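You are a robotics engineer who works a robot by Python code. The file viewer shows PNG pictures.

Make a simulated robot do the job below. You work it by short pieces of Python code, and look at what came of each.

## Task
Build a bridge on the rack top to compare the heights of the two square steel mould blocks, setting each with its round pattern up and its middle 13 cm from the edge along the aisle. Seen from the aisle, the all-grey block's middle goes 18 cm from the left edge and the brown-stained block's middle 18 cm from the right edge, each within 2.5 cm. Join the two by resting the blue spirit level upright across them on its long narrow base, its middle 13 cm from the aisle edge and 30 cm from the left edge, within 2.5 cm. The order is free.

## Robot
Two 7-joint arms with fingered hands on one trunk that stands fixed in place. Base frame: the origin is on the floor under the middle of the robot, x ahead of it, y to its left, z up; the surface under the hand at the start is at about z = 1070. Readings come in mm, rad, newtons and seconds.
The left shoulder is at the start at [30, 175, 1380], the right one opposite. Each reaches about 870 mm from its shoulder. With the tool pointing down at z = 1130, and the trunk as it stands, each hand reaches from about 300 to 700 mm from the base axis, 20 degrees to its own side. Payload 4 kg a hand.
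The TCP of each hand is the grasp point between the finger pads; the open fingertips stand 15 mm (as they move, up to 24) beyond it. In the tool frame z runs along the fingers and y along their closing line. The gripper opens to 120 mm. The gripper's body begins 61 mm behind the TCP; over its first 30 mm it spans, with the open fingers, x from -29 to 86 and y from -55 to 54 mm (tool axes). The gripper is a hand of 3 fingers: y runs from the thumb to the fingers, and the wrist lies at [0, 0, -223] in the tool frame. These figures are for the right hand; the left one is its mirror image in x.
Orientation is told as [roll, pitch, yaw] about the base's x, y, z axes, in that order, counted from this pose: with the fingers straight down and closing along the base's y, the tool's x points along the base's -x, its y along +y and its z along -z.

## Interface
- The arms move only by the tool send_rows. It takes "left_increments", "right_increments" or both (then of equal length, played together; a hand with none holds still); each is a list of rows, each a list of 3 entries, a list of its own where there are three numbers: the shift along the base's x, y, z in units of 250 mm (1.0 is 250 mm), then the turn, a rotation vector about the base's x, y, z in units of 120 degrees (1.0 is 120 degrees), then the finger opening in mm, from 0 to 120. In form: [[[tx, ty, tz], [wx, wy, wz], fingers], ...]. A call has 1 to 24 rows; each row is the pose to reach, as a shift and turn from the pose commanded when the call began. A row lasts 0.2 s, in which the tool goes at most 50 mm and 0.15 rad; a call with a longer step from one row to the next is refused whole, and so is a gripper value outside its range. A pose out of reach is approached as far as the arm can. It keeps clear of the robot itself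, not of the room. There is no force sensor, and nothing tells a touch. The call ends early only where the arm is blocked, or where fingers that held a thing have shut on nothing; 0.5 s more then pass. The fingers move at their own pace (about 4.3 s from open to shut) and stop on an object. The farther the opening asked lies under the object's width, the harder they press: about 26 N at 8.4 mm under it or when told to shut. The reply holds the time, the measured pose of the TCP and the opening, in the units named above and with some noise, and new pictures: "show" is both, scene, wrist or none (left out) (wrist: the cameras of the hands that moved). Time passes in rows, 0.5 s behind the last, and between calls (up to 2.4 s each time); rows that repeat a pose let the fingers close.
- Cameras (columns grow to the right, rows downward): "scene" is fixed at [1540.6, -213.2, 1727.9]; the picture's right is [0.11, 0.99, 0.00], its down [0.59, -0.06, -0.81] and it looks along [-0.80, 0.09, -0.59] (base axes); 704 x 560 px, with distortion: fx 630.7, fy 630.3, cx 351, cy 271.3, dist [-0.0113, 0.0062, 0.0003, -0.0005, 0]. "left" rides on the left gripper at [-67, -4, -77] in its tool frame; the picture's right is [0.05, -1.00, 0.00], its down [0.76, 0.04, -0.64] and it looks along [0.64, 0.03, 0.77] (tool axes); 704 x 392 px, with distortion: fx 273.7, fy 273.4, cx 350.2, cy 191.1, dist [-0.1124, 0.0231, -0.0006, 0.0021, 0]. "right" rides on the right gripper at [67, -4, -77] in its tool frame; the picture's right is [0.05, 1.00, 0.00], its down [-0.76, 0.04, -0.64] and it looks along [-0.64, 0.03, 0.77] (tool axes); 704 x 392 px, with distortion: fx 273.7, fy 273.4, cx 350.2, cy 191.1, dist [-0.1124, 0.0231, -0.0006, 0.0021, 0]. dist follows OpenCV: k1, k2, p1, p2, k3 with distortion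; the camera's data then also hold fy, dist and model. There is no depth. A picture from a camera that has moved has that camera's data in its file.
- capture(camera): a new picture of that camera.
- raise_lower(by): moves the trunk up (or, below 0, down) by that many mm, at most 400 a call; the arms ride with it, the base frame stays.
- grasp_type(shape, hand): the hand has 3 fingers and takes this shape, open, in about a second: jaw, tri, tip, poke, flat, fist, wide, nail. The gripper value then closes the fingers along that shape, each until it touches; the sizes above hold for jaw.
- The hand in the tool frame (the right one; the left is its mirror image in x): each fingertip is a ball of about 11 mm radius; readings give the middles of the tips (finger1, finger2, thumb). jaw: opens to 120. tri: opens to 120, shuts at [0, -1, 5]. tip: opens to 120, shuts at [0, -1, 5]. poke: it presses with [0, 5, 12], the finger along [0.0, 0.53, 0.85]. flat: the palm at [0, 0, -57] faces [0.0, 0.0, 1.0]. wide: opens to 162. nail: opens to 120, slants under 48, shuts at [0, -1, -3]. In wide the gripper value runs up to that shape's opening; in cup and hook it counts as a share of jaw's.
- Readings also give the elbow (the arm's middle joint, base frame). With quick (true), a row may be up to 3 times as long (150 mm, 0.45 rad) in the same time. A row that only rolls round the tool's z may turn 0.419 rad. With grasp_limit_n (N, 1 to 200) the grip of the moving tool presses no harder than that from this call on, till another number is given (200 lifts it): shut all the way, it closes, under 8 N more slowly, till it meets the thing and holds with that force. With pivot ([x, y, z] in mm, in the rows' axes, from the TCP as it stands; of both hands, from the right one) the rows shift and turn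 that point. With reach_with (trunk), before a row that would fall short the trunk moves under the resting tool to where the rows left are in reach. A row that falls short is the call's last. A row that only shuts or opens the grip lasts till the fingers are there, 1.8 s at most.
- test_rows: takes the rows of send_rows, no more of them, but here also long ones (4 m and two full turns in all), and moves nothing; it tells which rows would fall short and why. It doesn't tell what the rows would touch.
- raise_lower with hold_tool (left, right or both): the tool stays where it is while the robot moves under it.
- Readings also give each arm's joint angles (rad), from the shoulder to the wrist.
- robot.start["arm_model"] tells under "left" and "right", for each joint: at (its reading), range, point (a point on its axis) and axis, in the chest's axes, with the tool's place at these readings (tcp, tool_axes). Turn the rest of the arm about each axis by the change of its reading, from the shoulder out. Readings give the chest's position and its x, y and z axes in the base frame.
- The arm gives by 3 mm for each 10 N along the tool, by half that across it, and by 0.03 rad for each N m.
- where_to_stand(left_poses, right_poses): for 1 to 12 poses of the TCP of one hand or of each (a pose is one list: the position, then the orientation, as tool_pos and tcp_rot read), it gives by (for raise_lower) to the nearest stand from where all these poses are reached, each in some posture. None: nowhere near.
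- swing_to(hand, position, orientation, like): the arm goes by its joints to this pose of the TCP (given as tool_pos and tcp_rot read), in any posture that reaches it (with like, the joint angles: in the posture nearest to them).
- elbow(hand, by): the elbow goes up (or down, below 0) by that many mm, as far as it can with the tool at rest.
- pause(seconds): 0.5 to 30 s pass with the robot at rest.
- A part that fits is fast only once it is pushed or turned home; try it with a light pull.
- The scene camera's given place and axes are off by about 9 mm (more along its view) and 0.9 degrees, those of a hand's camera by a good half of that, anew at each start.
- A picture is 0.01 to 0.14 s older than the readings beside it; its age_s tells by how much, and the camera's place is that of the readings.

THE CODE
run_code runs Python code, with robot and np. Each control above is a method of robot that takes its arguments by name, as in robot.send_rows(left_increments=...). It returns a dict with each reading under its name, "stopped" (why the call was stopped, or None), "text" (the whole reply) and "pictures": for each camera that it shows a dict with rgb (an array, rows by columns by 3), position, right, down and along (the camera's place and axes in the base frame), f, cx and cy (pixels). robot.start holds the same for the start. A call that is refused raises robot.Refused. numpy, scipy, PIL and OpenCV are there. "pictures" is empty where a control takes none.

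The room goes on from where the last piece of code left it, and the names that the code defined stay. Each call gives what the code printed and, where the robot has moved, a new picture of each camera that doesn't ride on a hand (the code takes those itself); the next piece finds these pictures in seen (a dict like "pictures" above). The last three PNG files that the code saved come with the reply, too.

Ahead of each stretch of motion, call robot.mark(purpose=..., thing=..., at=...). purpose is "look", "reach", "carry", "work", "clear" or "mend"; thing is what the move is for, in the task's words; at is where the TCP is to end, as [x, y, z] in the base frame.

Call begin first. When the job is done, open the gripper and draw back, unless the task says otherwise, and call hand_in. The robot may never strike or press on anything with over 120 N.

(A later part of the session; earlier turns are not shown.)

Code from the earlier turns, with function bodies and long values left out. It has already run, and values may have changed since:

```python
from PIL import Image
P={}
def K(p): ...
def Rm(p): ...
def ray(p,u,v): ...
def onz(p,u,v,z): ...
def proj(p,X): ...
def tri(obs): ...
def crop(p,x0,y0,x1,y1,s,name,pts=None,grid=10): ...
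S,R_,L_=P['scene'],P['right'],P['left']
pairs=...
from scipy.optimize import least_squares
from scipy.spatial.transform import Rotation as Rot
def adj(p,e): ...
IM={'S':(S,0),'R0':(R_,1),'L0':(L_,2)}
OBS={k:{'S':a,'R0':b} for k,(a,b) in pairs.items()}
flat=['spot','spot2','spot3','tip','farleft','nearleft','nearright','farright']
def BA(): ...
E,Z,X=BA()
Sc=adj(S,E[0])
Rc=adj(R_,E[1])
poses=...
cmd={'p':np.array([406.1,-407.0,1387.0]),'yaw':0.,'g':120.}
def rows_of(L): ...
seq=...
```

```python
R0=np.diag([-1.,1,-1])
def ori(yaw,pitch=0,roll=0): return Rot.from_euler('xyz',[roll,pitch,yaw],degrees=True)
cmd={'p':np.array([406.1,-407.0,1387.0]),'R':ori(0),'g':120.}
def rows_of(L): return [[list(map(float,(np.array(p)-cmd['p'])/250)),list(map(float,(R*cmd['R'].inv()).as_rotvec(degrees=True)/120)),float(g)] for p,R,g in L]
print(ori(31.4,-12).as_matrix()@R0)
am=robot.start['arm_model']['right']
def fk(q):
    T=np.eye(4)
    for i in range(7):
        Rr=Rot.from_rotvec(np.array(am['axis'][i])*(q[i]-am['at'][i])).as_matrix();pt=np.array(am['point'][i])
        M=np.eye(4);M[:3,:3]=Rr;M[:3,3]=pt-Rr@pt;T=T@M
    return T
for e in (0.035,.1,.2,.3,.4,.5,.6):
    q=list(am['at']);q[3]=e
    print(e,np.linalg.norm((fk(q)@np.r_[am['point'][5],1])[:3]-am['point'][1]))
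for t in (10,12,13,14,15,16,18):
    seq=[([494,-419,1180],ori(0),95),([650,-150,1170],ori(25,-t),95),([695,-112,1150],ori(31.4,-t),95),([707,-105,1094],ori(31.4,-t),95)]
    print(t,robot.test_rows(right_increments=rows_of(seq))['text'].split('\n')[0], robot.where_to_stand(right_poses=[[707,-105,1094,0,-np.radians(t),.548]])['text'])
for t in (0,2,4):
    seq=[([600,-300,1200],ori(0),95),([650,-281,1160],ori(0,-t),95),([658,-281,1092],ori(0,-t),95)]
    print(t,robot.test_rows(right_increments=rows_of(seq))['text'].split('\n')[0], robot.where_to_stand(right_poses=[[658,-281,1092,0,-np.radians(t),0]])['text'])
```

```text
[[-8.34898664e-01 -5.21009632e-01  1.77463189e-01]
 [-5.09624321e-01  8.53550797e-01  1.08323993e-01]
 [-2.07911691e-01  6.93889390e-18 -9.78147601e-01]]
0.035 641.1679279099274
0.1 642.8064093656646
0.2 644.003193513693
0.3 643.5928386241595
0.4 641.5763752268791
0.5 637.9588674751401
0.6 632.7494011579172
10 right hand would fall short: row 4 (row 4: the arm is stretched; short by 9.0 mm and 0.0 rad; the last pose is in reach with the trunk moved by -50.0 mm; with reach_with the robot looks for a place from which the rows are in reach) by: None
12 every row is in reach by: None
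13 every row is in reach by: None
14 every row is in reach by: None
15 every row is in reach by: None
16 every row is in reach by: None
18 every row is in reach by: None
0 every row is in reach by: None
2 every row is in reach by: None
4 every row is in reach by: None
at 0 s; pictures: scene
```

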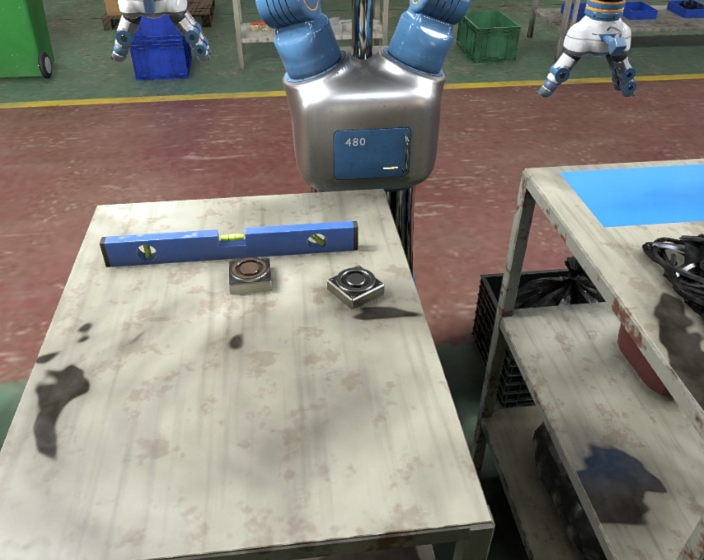

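```python
from scipy.spatial.transform import Slerp
from scipy.ndimage import gaussian_filter1d
def path(wps,step=42,astep=.135,smooth=12,ramp=2.5,endramp=None):
    """wps: list of (p,R,g); flowing path with rounded corners and eased ends"""
    W=[(cmd['p'],cmd['R'],cmd['g'])]+[(np.array(p,float),R,g) for p,R,g in wps]
    d=[max(np.linalg.norm(b[0]-a[0])/step,(b[1]*a[1].inv()).magnitude()/astep,1e-3) for a,b in zip(W,W[1:])]
    s=np.r_[0,np.cumsum(d)];N=2000;u=np.linspace(0,s[-1],N)
    V=np.array([np.r_[w[0],(w[1]*cmd['R'].inv()).as_rotvec(),w[2]] for w in W])
    D=np.stack([np.interp(u,s,V[:,i]) for i in range(7)],1)
    if len(wps)>1:
        ext=np.r_[2*D[0]-D[:0:-1],D,2*D[-1]-D[-2::-1]]
        D=gaussian_filter1d(ext,smooth/step/s[-1]*N,axis=0)[N-1:2*N-1]
    er=endramp or ramp
    n=1
    while True:
        v=np.array([min(1,(i+.7)/ramp,(n-i-.3)/er) for i in range(n)])
        if v.sum()>=s[-1]:break
        n+=1
    t=np.cumsum(v)/v.sum()*s[-1]
    O=np.stack([np.interp(t,u,D[:,i]) for i in range(7)],1);O[-1]=V[-1]
    return [(o[:3],Rot.from_rotvec(o[3:6])*cmd['R'],float(np.clip(o[6],0,120))) for o in O]
def tips(r):
    R=Rot.from_euler('xyz',r['right_tcp_rot']).as_matrix()@R0
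    return np.array(r['right_tool_pos'])+np.array(r['right_fingertips'])@R.T
def go(L,show='wrist',**kw):
    r=robot.send_rows(right_increments=rows_of(L),show=show,**kw)
    cmd['p'],cmd['R'],cmd['g']=np.array(L[-1][0],float),L[-1][1],L[-1][2]
    print(len(L),'rows; stopped',r['stopped'],'cmd',np.round(cmd['p'],1),np.round(cmd['R'].as_euler('xyz'),3))
    print('\n'.join(l for l in r['text'].split('\n') if not l.startswith('left')));print('tips',np.round(tips(r),1))
    return r
def save2(p,name):
    im=Image.fromarray(p['rgb']); im.resize((im.width*2,im.height*2),Image.LANCZOS).save(name)
Rb=ori(0,-3)
robot.mark(purpose='reach',thing='brown-stained mould block',at=[657,-281,1093])
L=path([([645,-287,1205],Rb,92),([655,-281,1150],Rb,92)])
L=[(p,R,92) for p,R,g in L]
r=go(L)
R1=r['pictures']['right'];save2(R1,'a.png')
```

```text
12 rows; stopped None cmd [ 655. -281. 1150.] [ 0.    -0.052  0.   ]
clock: 3.5
right_tool_pos: [653.9, -279.8, 1151.3]
right_tcp_rot: [-0.003, -0.053, 0.001]
right_grip_width: 90.9
right_shape: jaw
right_fingertips: [[14.7, 56.4, 5.1], [-15.7, 56.4, 4.6], [-0.7, -57.6, 3.4]]
right_joint angles: [0.209, 1.159, 0.129, 0.764, -0.504, 1.155, -1.552]
right_elbow: [345.8, -267.7, 1453.6]
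right joints allow a turn about the tool's z of: [4.887, -1.571]
trunk travel left (down, up): [-442.0, 98.0]
chest position: [1.3, -0.6, 1380.9]
chest axes: [[1.0, 0.0, -0.0005], [0.0, 1.0, 0.0], [0.0005, 0.0, 1.0]]
tips [[ 639.4 -223.4 1145.3]
 [ 669.8 -223.4 1147.4]
 [ 654.8 -337.4 1148.1]]
at 4 s; pictures: scene, a.png
```

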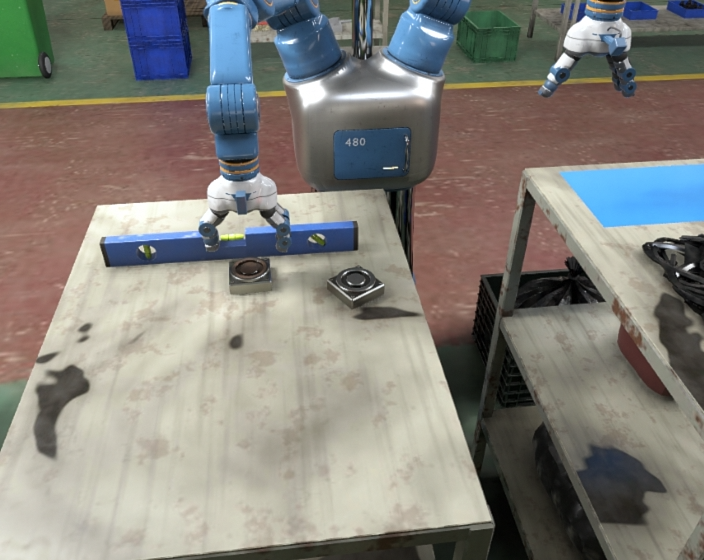

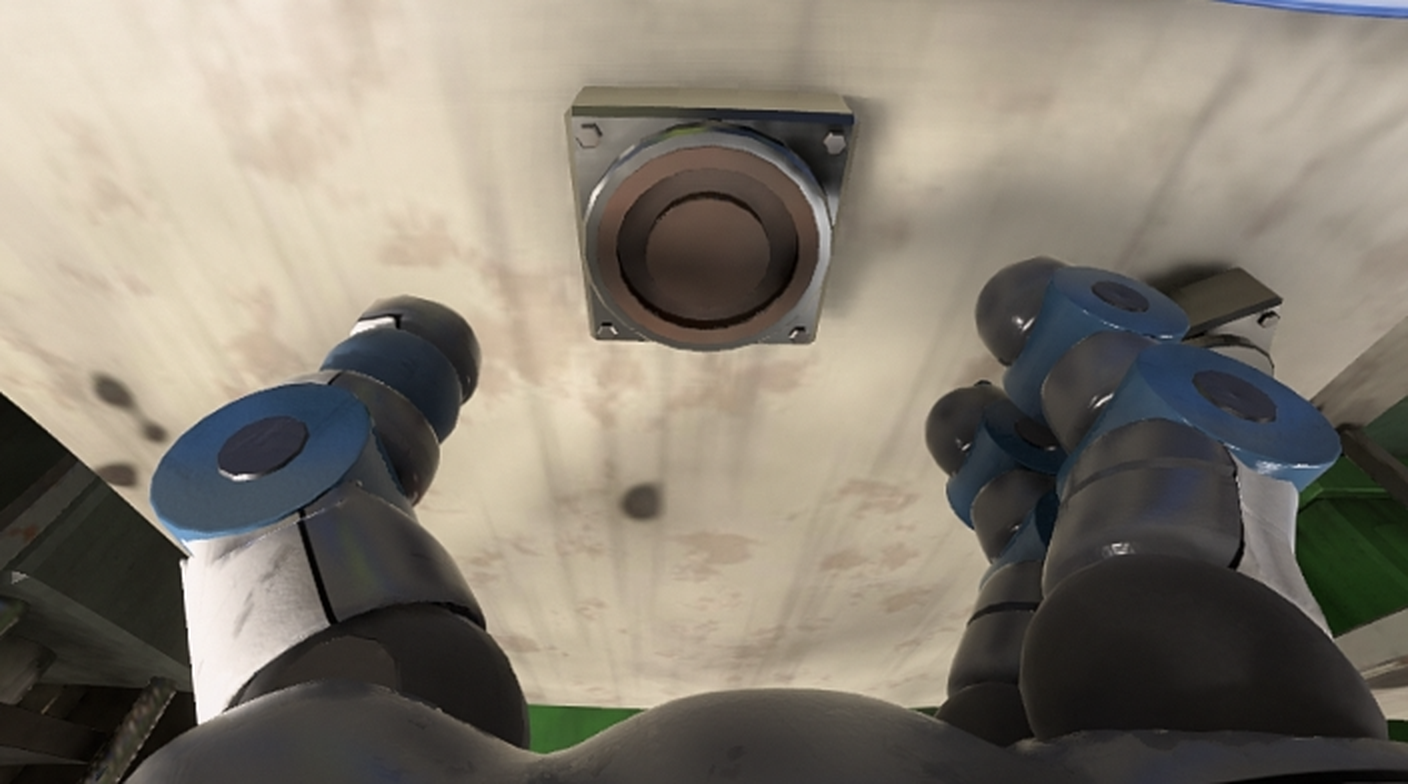

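```python
r1=robot.capture(camera='right');R1=r1['pictures']['right'];print(R1['position'],r['pictures']['right']['position'])
crop(R1,270,30,440,190,7,'a.png')
crop(R1,560,110,680,200,8,'b.png')
crop(seen['scene'],180,170,320,300,8,'c.png',pts=proj(Sc,tips(r)))
```

```text
[ 584.6 -283.4 1223.1] [ 584.6 -283.4 1223.1]
at 4 s; pictures: a.png, b.png, c.png
```

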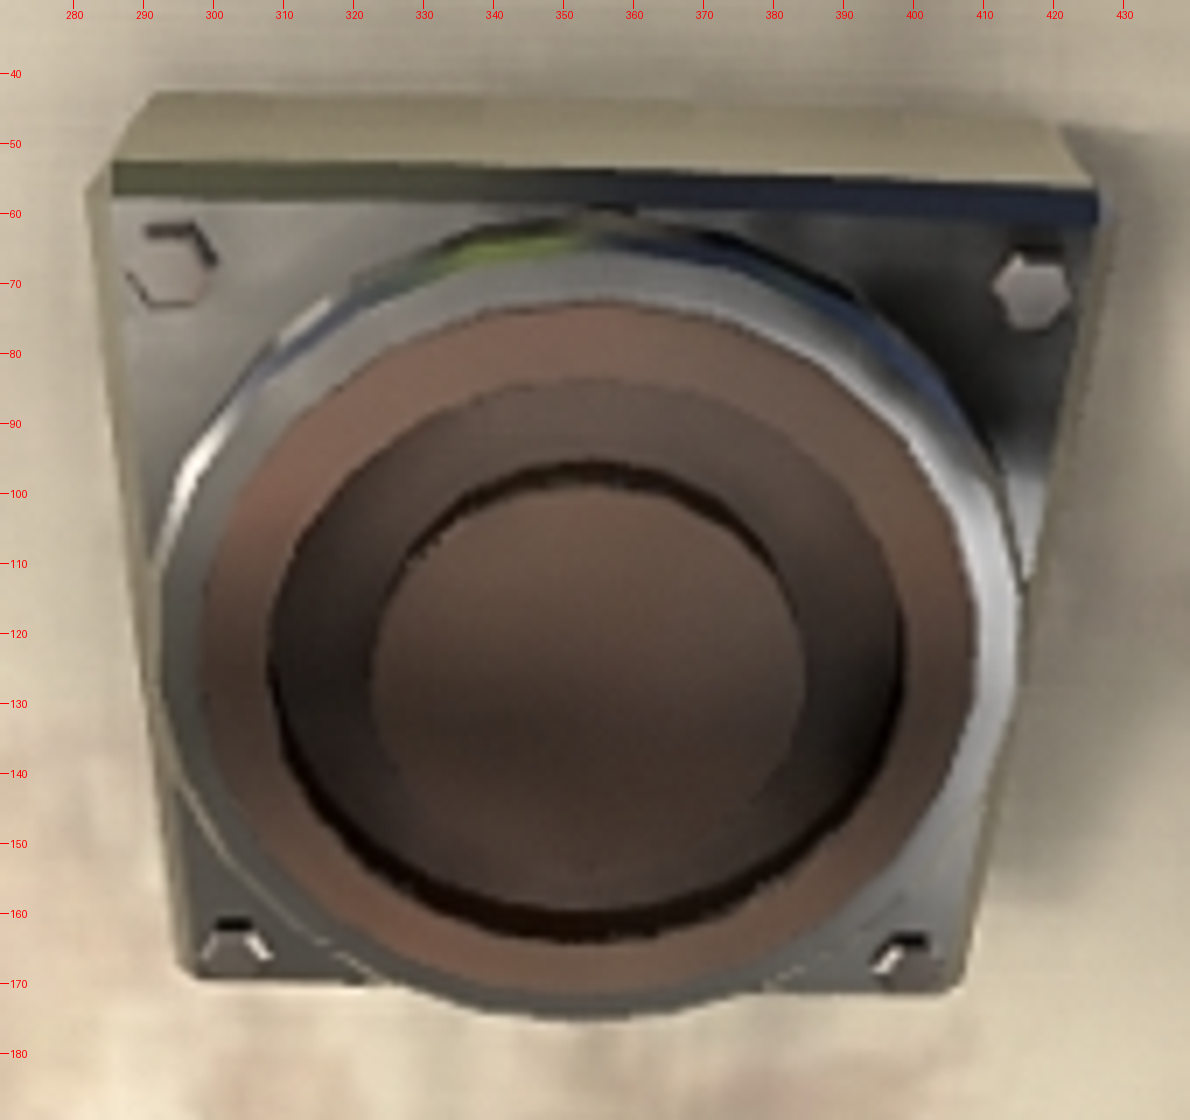

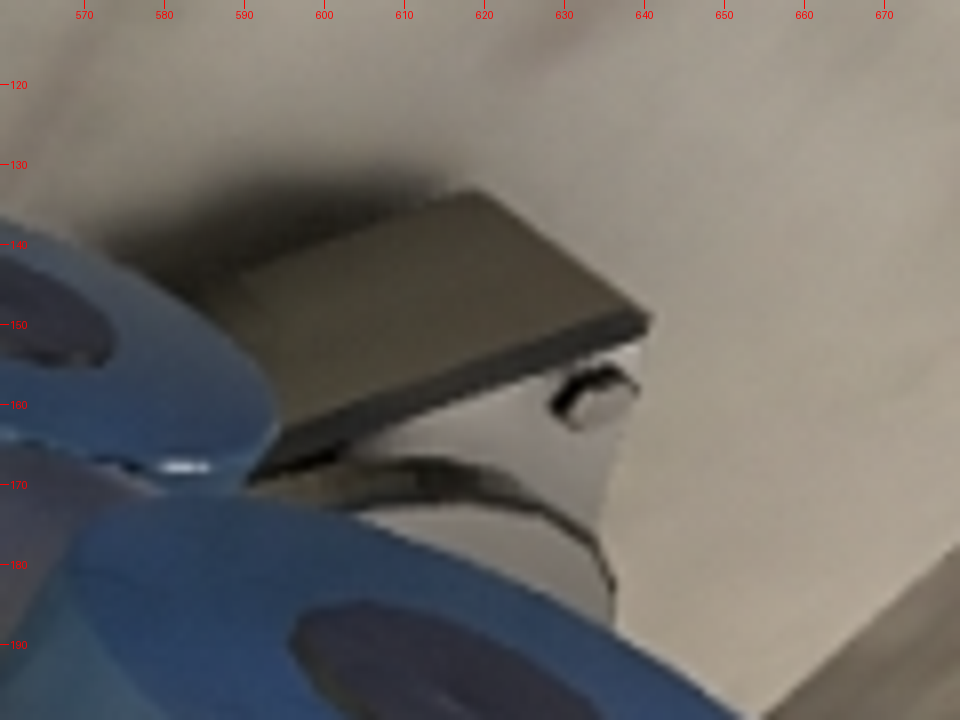

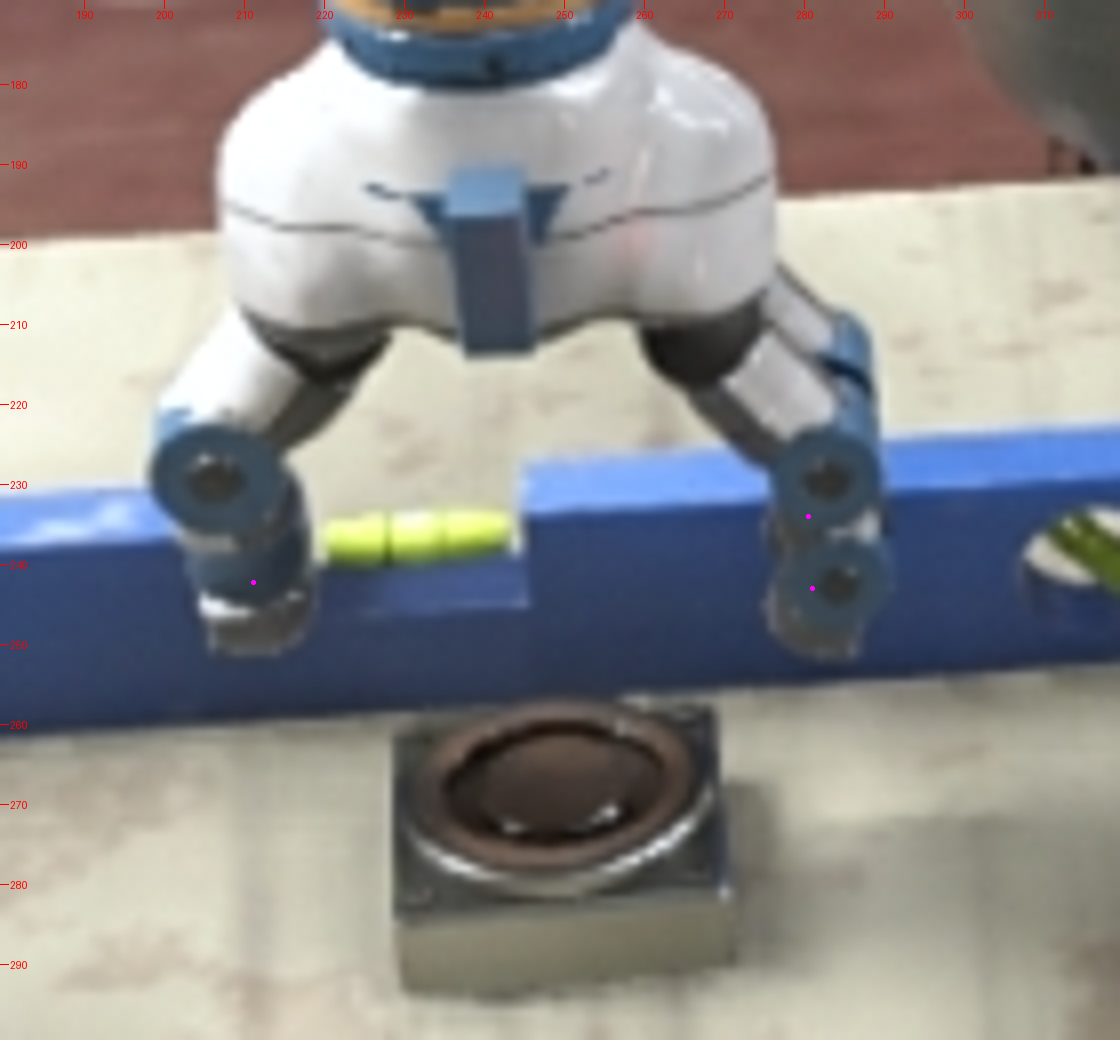

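```python
IM['R1']=(R1,1)
OBS['spot']['R1']=(321,250.3);OBS['spot2']['R1']=(56.5,195);OBS['spot3']['R1']=(76.5,215.5)
OBS['brown']['R1']=(353.3,128.3)
OBS['bNR']={'R0':(392.7,174.5),'R1':(290,42.6)}
OBS['bFR']={'S':(228.9,283.5),'R0':(389.7,209.2),'R1':(296,169.4)}
OBS['bFL']={'S':(270.8,280.2),'R0':(425.3,209.5),'R1':(406.5,171.3)}
OBS['gW']={'S':(326.6,288),'R0':(467,207)}
flat+=['bNR','gW']
T1=tips(r)
KNOWN=[('S',T1[1],(281.7,244.8),.7),('S',T1[2],(212,244.3),.7)]
def BA():
    keys=list(OBS);ims=[i for i in IM if i[0]=='R']
    X0=[]
    for k in keys:
        o=[(IM[i][0],*uv) for i,uv in OBS[k].items()]
        X0.append(onz(*o[0],1070) if (k in flat or len(o)<2) else tri(o)[0])
    n=19+6*len(ims)
    def cams(x):
        E=x[:18].reshape(3,6);D=dict(zip(ims,x[19:n].reshape(-1,6)))
        return {i:adj(p,E[j]+D.get(i,0)) for i,(p,j) in IM.items()}
    def res(x):
        E=x[:18].reshape(3,6); z=x[18]; X=dict(zip(keys,x[n:].reshape(-1,3)));C=cams(x)
        r=[E[0]/[6,6,10,.6,.6,.6],E[1]/[3,3,3,.35,.35,.35],E[2]/[3,3,3,.35,.35,.35],[(z-1070)/5],(x[19:n].reshape(-1,6)/[.7,.7,.7,.1,.1,.1]).ravel()]
        for i in C:
            ks=[k for k in keys if i in OBS[k]]
            r.append((proj(C[i],[X[k] for k in ks])-np.array([OBS[k][i] for k in ks])).ravel()/.6)
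        for i,Xk,uv,sg in KNOWN: r.append((proj(C[i],Xk)[0]-uv)/sg)
        r.append([(X[k][2]-z)/.3 for k in flat])
        a=X['nearleft']-X['nearright'];b=X['farleft']-X['nearleft']
        r.append((X['farright']-X['nearright']-b)[:2]/1.);r.append([a@b/np.linalg.norm(b)/1.])
        return np.concatenate(r)
    s=least_squares(res,np.r_[np.zeros(18),1070,np.zeros(n-19),np.ravel(X0)],loss='soft_l1',f_scale=2)
    E=s.x[:18].reshape(3,6);X=dict(zip(keys,s.x[n:].reshape(-1,3)))
    print('cost',s.cost,'z',s.x[18],'+-',np.sqrt(np.linalg.inv(s.jac.T@s.jac)[18,18]));print(np.round(E,2))
    return E,s.x[18],X,cams(s.x)
E,Z,X,C=BA()
for k in X:print(k,np.round(X[k],1))
print('bolts',[np.round(onz(C['R1'],*uv,X['bFR'][2]+1.5),1) for uv in [(293.5,68.5),(416.7,71.7),(302.7,166),(400,168.3)]])
b=[onz(C['R1'],*uv,Z) for uv in [(291.3,42.6),(419.3,46.3)]];print(b)
for bb,uv in zip(b,[(285.5,52.3),(426,56.5)]):
    d=ray(C['R1'],*uv);o=C['R1']['position'];print('side top',o+d*np.linalg.norm((bb-o)[:2])/np.linalg.norm(d[:2]))
def circ(p,c,rad):
    d=c-p['position'];d/=np.linalg.norm(d);a=np.cross(d,[0,0,1]);a/=np.linalg.norm(a);b=np.cross(d,a)
    return proj(p,[c+rad*(a*np.cos(t)+b*np.sin(t)) for t in np.linspace(0,6.28,30)])
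crop(R1,130,90,610,290,3,'a.png',pts=np.vstack([circ(C['R1'],t,11) for t in T1]),grid=20)
```

```text
cost 12.467439368754667 z 1069.6601152270305 +- 1.7318112918187822
[[ 2.72 -5.36  5.19  0.31 -0.41 -0.36]
 [-4.04  1.96 -0.33 -0.28 -0.59 -0.18]
 [ 0.17  3.5   0.44  0.31  0.02 -0.26]]
spot [ 808.8 -302.7 1069.6]
spot2 [ 748.4 -539.  1069.6]
spot3 [ 774.7 -536.5 1069.7]
tip [ 999.7 -521.7 1069.7]
farleft [1146.    -3.6 1069.7]
brown [ 658.3 -281.5 1097.4]
lev_top_near_R [ 567.5 -535.8 1120.8]
lev_top_far_R [ 588.2 -536.5 1120.6]
notchR_near [ 566.2 -336.4 1120.6]
notchR_far [ 588.1 -335.6 1120.2]
notchL_near [ 566.5 -287.8 1120.7]
notchL_far [ 588.  -287.2 1120.5]
nearleft [ 363.7   -5.  1069.6]
nearright [ 364.4 -598.1 1069.7]
farright [1146.6 -597.  1069.7]
bNR [ 624.3 -316.9 1069.7]
bFR [ 691.7 -314.6 1092. ]
bFL [ 689.9 -246.  1091.3]
gW [ 696.1 -153.3 1069.8]
bolts [array([ 630. , -311.5, 1093.5]), array([ 628.1, -253.4, 1093.5]), array([ 687.8, -310. , 1093.5]), array([ 686.2, -251.1, 1093.5])]
[array([ 624.23864688, -316.16956773, 1069.66011523]), array([ 622.18001661, -248.47966476, 1069.66011523])]
side top [ 624.37085909 -315.9898836  1087.43268762]
side top [ 622.46245989 -248.73963079 1087.25957926]
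at 4 s; pictures: a.png
```

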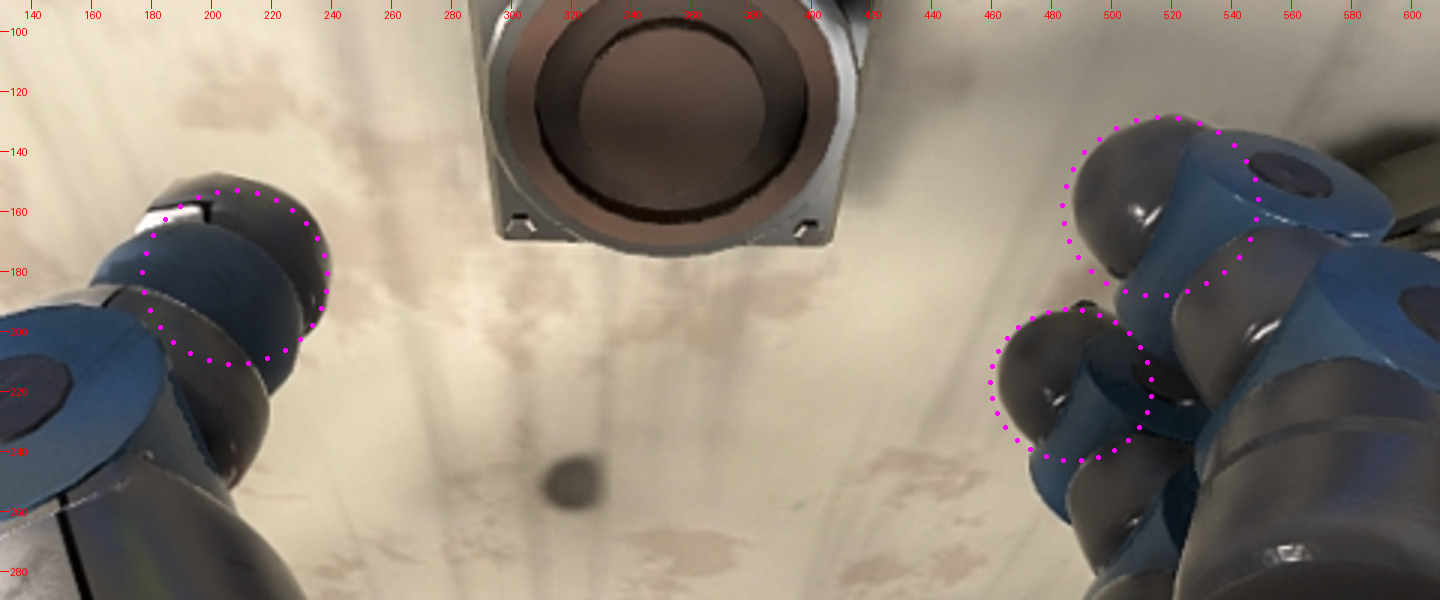

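```python
Rb=ori(1.6,-3)
robot.mark(purpose='reach',thing='brown-stained mould block',at=[658,-281,1087])
pg=np.array([658.6,-282,1086.2])
L=path([(pg,Rb,86)],step=25)
L=[(p,R,86) for p,R,g in L]+[(pg,Rb,58)]
r=go(L);save2(r['pictures']['right'],'a.png')
s=robot.capture(camera='scene')['pictures']['scene'];crop(s,180,200,320,310,7,'b.png')
```

```text
6 rows; stopped None cmd [ 658.6 -282.  1086.2] [ 0.    -0.052  0.028]
clock: 6.2
right_tool_pos: [658.7, -276.7, 1111.0]
right_tcp_rot: [0.064, -0.057, 0.019]
right_grip_width: 62.1
right_shape: jaw
right_fingertips: [[14.5, 54.5, 3.7], [-15.4, 36.9, 4.3], [-0.3, -38.1, 2.6]]
right_joint angles: [0.253, 1.292, 0.169, 0.609, -0.466, 1.168, -1.644]
right_elbow: [350.6, -265.7, 1409.3]
right joints allow a turn about the tool's z of: [4.887, -1.396]
trunk travel left (down, up): [-442.0, 98.0]
chest position: [-3.9, 1.6, 1380.3]
chest axes: [[1.0, 0.0, 0.0031], [0.0, 1.0, -0.0015], [-0.0031, 0.0015, 1.0]]
tips [[ 643.2 -222.4 1110. ]
 [ 673.5 -239.3 1109.9]
 [ 660.  -314.5 1106. ]]
at 6 s; pictures: scene, a.png, b.png
```

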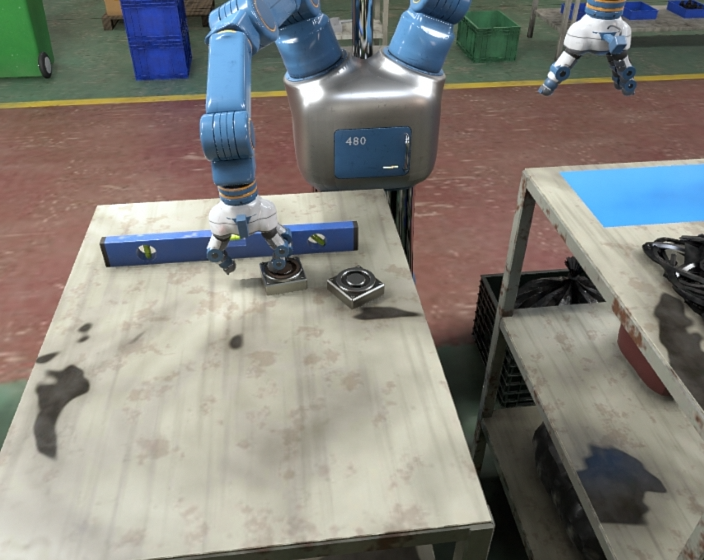

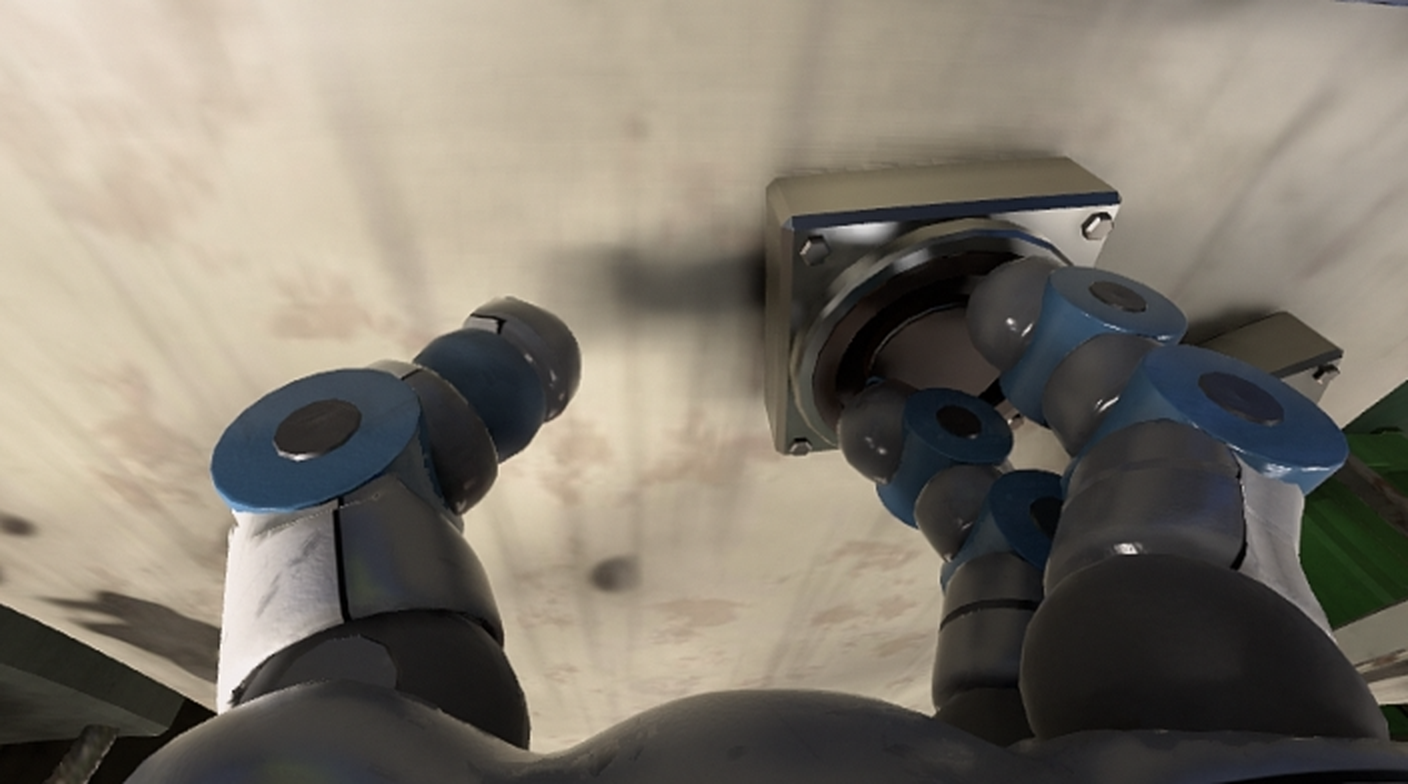

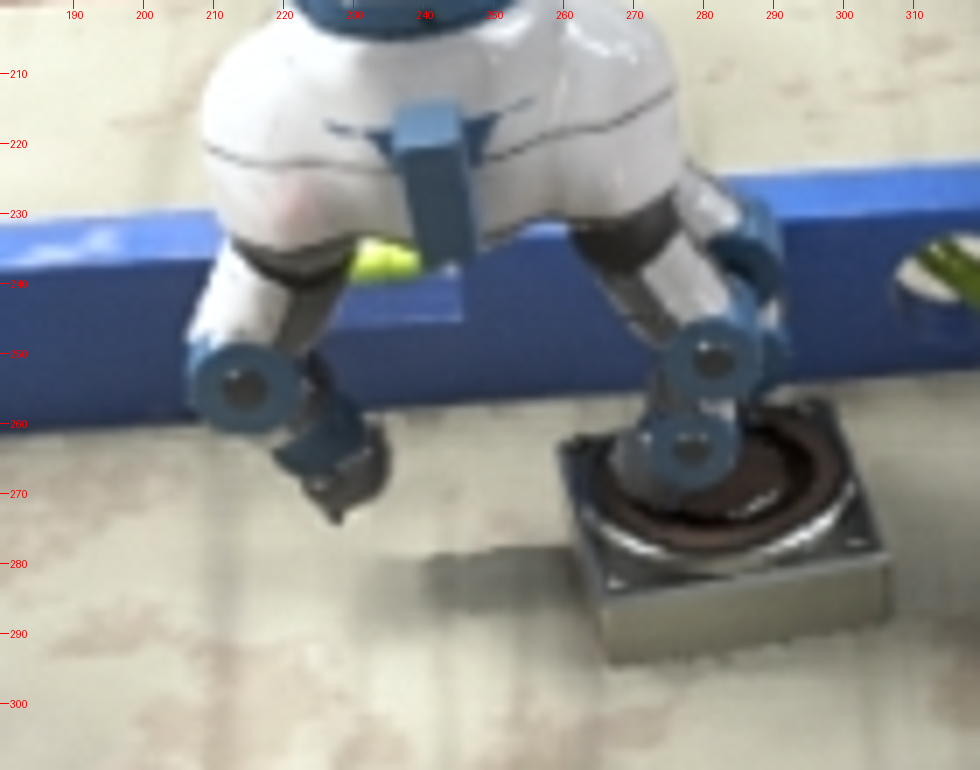

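```python
Sc=C['S']
Rt=adj(r['pictures']['right'],E[1])
print([np.round(onz(Sc,*uv,Z),1) for uv in [(265.7,294.2),(306.5,288)]],[np.round(onz(Rt,*uv,1093.5),1) for uv in [(407.5,125),(550,113),(400,223.5)]])
b=[onz(Rt,*uv,1093.5) for uv in [(550,113),(400,223.5)]];c=(b[0]+b[1])/2;print(c)
robot.mark(purpose='mend',thing='brown-stained mould block',at=[float(c[0]),float(c[1]),1140])
Rb2=ori(6,-3)
L=path([([658,-282,1138],Rb,92),([c[0]-1,c[1],1142],Rb2,92)],step=30,smooth=8,ramp=1.5)
L=[(p,R,92) for p,R,g in L];L[0]=(L[0][0],L[0][1],58)
r=go(L);save2(r['pictures']['right'],'a.png')
```

```text
[array([ 698.8, -256.1, 1069.7]), array([ 690. , -187.3, 1069.7])] [array([ 637.7, -258.2, 1093.5]), array([ 628.6, -200.8, 1093.5]), array([ 695. , -249.3, 1093.5])]
[ 661.81652305 -225.06582577 1093.5       ]
5 rows; stopped None cmd [ 660.8 -225.1 1142. ] [ 0.    -0.052  0.105]
clock: 7.8
right_tool_pos: [660.8, -224.2, 1143.6]
right_tcp_rot: [-0.003, -0.053, 0.104]
right_grip_width: 91.9
right_shape: jaw
right_fingertips: [[14.8, 56.4, 5.0], [-15.1, 56.7, 4.2], [-0.1, -58.1, 3.4]]
right_joint angles: [0.133, 1.203, 0.134, 0.761, -0.515, 1.145, -1.564]
right_elbow: [352.4, -237.5, 1450.9]
right joints allow a turn about the tool's z of: [4.887, -1.571]
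trunk travel left (down, up): [-442.0, 98.0]
chest position: [-0.4, 0.6, 1380.2]
chest axes: [[1.0, 0.0, -0.0004], [0.0, 1.0, 0.0], [0.0004, 0.0, 1.0]]
tips [[ 640.5 -169.6 1137.7]
 [ 670.1 -166.2 1140. ]
 [ 667.1 -282.  1140.4]]
at 8 s; pictures: scene, a.png
```

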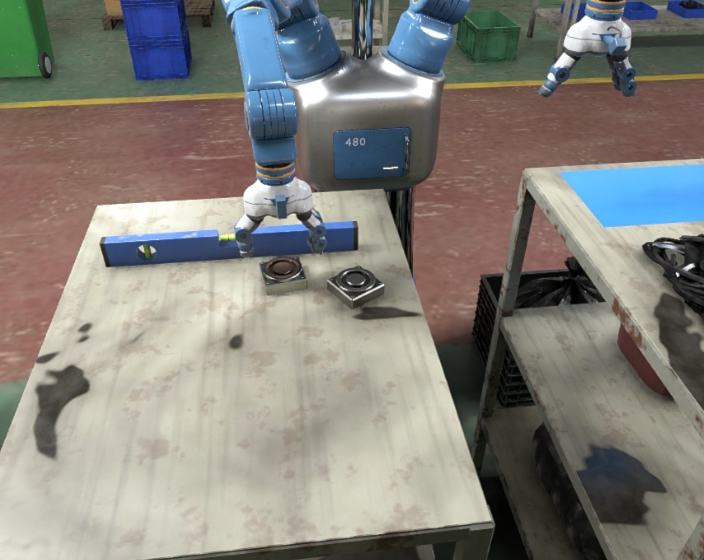

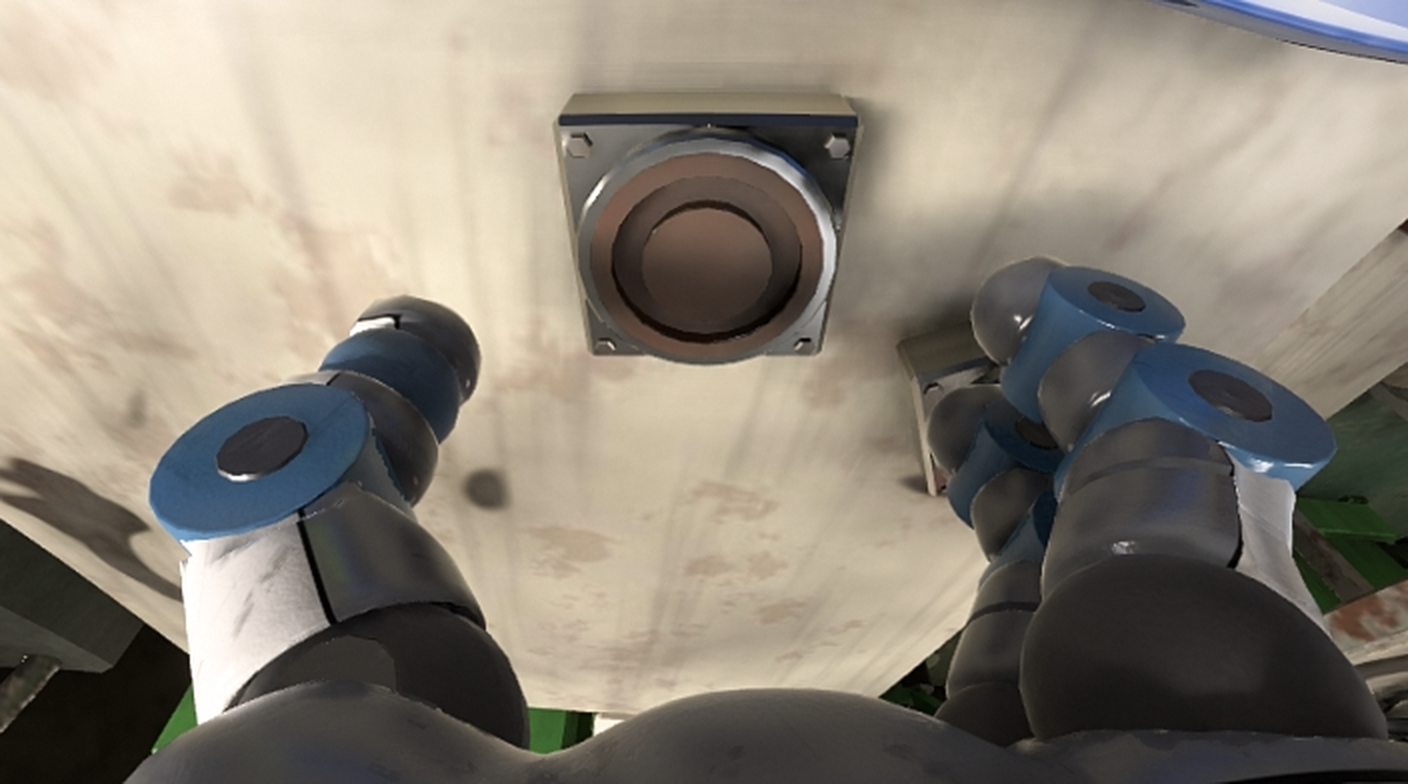

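```python
R2=r['pictures']['right'];Rt=adj(R2,E[1])
b=np.array([onz(Rt,*uv,1093.5) for uv in [(289,73),(419,73.3),(302,173),(402.3,173)]]);c=b.mean(0)
e=(b[1]-b[0]+b[3]-b[2]);f=(b[2]-b[0]+b[3]-b[1]);yw=np.degrees((np.arctan2(-e[0],e[1])+np.arctan2(f[1],f[0]))/2);print(b,c,yw)
assert abs(c[0]-661)<4 and abs(c[1]+225)<4 and abs(yw-8)<3
Rb=ori(yw,-3);ywb=yw
pg=np.array([c[0]-.3,c[1]-.2,1086.])
robot.mark(purpose='reach',thing='brown-stained mould block',at=list(map(float,pg)))
L=[(p,R,84) for p,R,g in path([(pg,Rb,84)],step=25,ramp=1.5,endramp=2.5)]
r=go(L)
if abs(r['right_tool_pos'][2]-1087.5)<3 and not r['stopped']:
    r=go([(pg,Rb,58)])
save2(r['pictures']['right'],'a.png')
s=robot.capture(camera='scene')['pictures']['scene'];crop(s,220,200,390,315,7,'b.png')
```

```text
[[ 639.76901398 -257.55429111 1093.5       ]
 [ 630.57686913 -199.97248164 1093.5       ]
 [ 696.821598   -248.75446101 1093.5       ]
 [ 687.57998445 -191.114583   1093.5       ]] [ 663.68686639 -224.34895419 1093.5       ] 8.944962344363976
4 rows; stopped None cmd [ 663.4 -224.5 1086. ] [ 0.    -0.052  0.156]
clock: 9.0
right_tool_pos: [663.3, -223.6, 1088.3]
right_tcp_rot: [0.0, -0.055, 0.156]
right_grip_width: 84.9
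right_shape: jaw
right_fingertips: [[15.3, 53.3, 4.8], [-15.3, 52.9, 4.9], [0.2, -53.8, 3.5]]
right_joint angles: [0.159, 1.319, 0.136, 0.693, -0.527, 1.087, -1.628]
right_elbow: [357.3, -237.2, 1409.6]
right joints allow a turn about the tool's z of: [4.887, -1.396]
trunk travel left (down, up): [-442.0, 98.0]
chest position: [-0.8, 0.7, 1380.3]
chest axes: [[1.0, 0.0, 0.0], [0.0, 1.0, -0.0001], [0.0, 0.0001, 1.0]]
tips [[ 640.2 -173.3 1082.7]
 [ 670.4 -168.9 1084.2]
 [ 671.7 -276.7 1084.8]]
1 rows; stopped None cmd [ 663.4 -224.5 1086. ] [ 0.    -0.052  0.156]
clock: 10.3
right_tool_pos: [662.3, -223.5, 1087.0]
right_tcp_rot: [0.006, -0.053, 0.153]
right_grip_width: 63.8
right_shape: jaw
right_fingertips: [[14.9, 43.6, 4.3], [-16.7, 43.5, 4.2], [-0.3, -42.3, 3.0]]
right_joint angles: [0.161, 1.321, 0.14, 0.688, -0.522, 1.093, -1.632]
right_elbow: [356.3, -236.6, 1412.6]
right joints allow a turn about the tool's z of: [4.887, -1.396]
trunk travel left (down, up): [-442.0, 98.0]
chest position: [-0.4, 0.8, 1380.2]
chest axes: [[1.0, 0.0, -0.0004], [0.0, 1.0, -0.0001], [0.0004, 0.0001, 1.0]]
tips [[ 641.2 -182.6 1082.2]
 [ 672.4 -177.9 1084. ]
 [ 669.2 -265.2 1083.8]]
at 10 s; pictures: scene, a.png, b.png
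```

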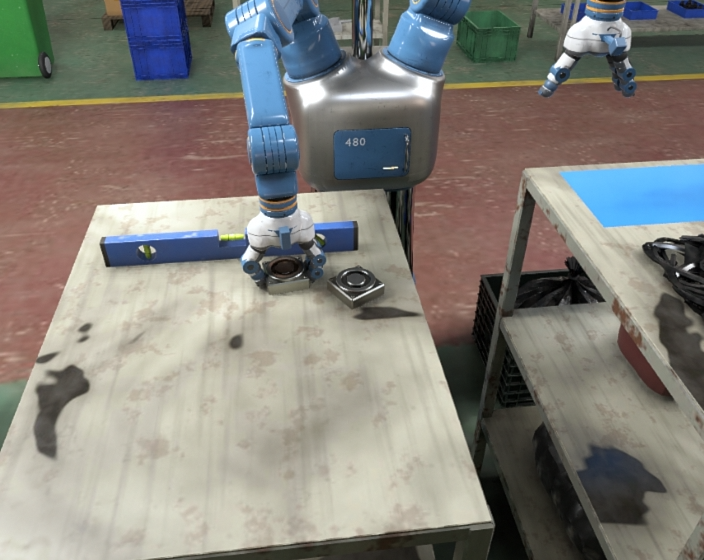

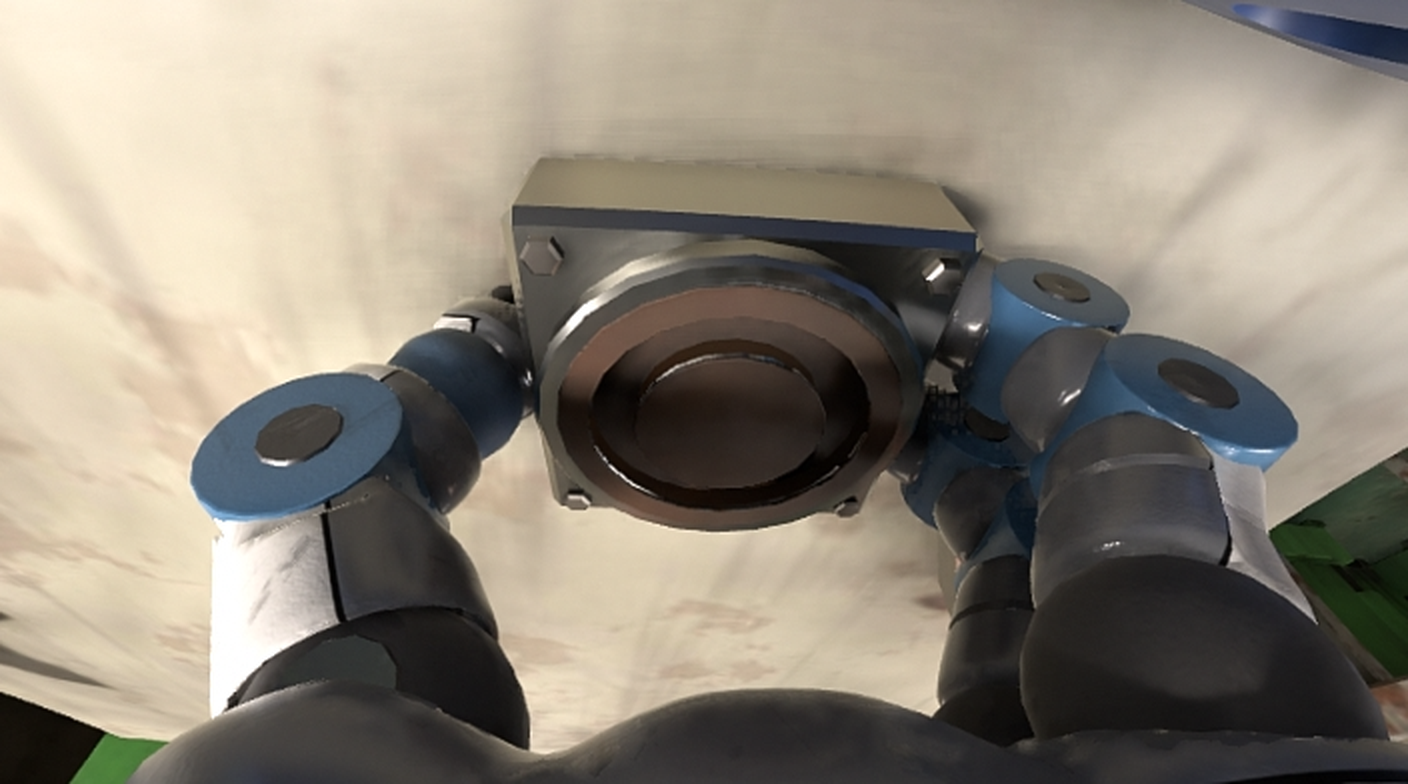

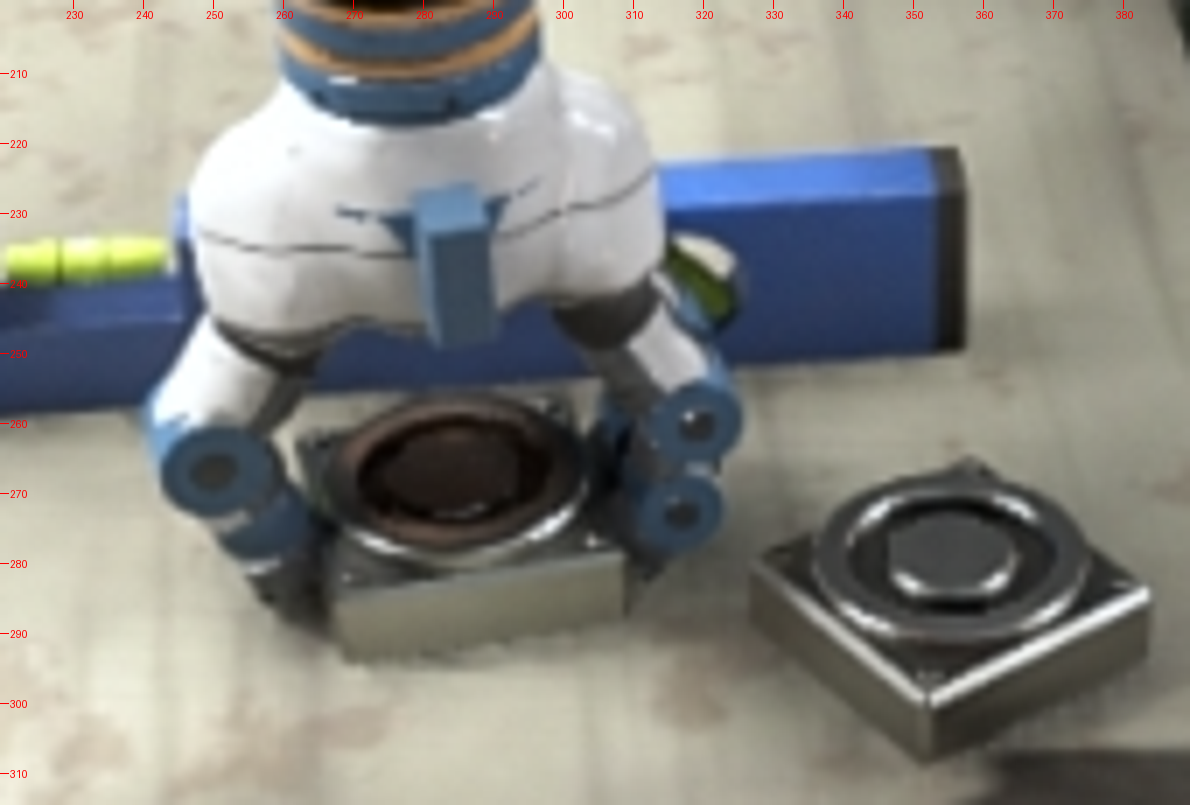

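```python
G0=r['pictures']['right'];rg0=r
robot.mark(purpose='carry',thing='brown-stained mould block',at=[493,-420,1087])
L=path([([657,-228,1160],Rb,56)],step=25,ramp=2.5,endramp=1.5)
L=[(p,R,55) for p,R,g in L]
r=go(L);save2(r['pictures']['right'],'a.png')
s=robot.capture(camera='scene')['pictures']['scene'];crop(s,210,170,380,300,7,'b.png')
```

```text
5 rows; stopped None cmd [ 657. -228. 1160.] [ 0.    -0.052  0.156]
clock: 11.8
right_tool_pos: [657.4, -227.8, 1160.4]
right_tcp_rot: [0.001, -0.051, 0.155]
right_grip_width: 63.6
right_shape: jaw
right_fingertips: [[14.5, 42.3, 4.7], [-15.2, 43.7, 5.6], [-0.3, -42.3, 3.0]]
right_joint angles: [0.134, 1.147, 0.141, 0.815, -0.513, 1.15, -1.611]
right_elbow: [347.2, -245.1, 1468.4]
right joints allow a turn about the tool's z of: [5.061, -1.571]
trunk travel left (down, up): [-442.0, 98.0]
chest position: [1.9, 0.4, 1380.4]
chest axes: [[1.0, 0.0, -0.0012], [0.0, 1.0, 0.0001], [0.0012, -0.0001, 1.0]]
tips [[ 636.8 -188.2 1155. ]
 [ 665.9 -182.2 1155.6]
 [ 664.4 -269.5 1157.4]]
at 12 s; pictures: scene, a.png, b.png
```

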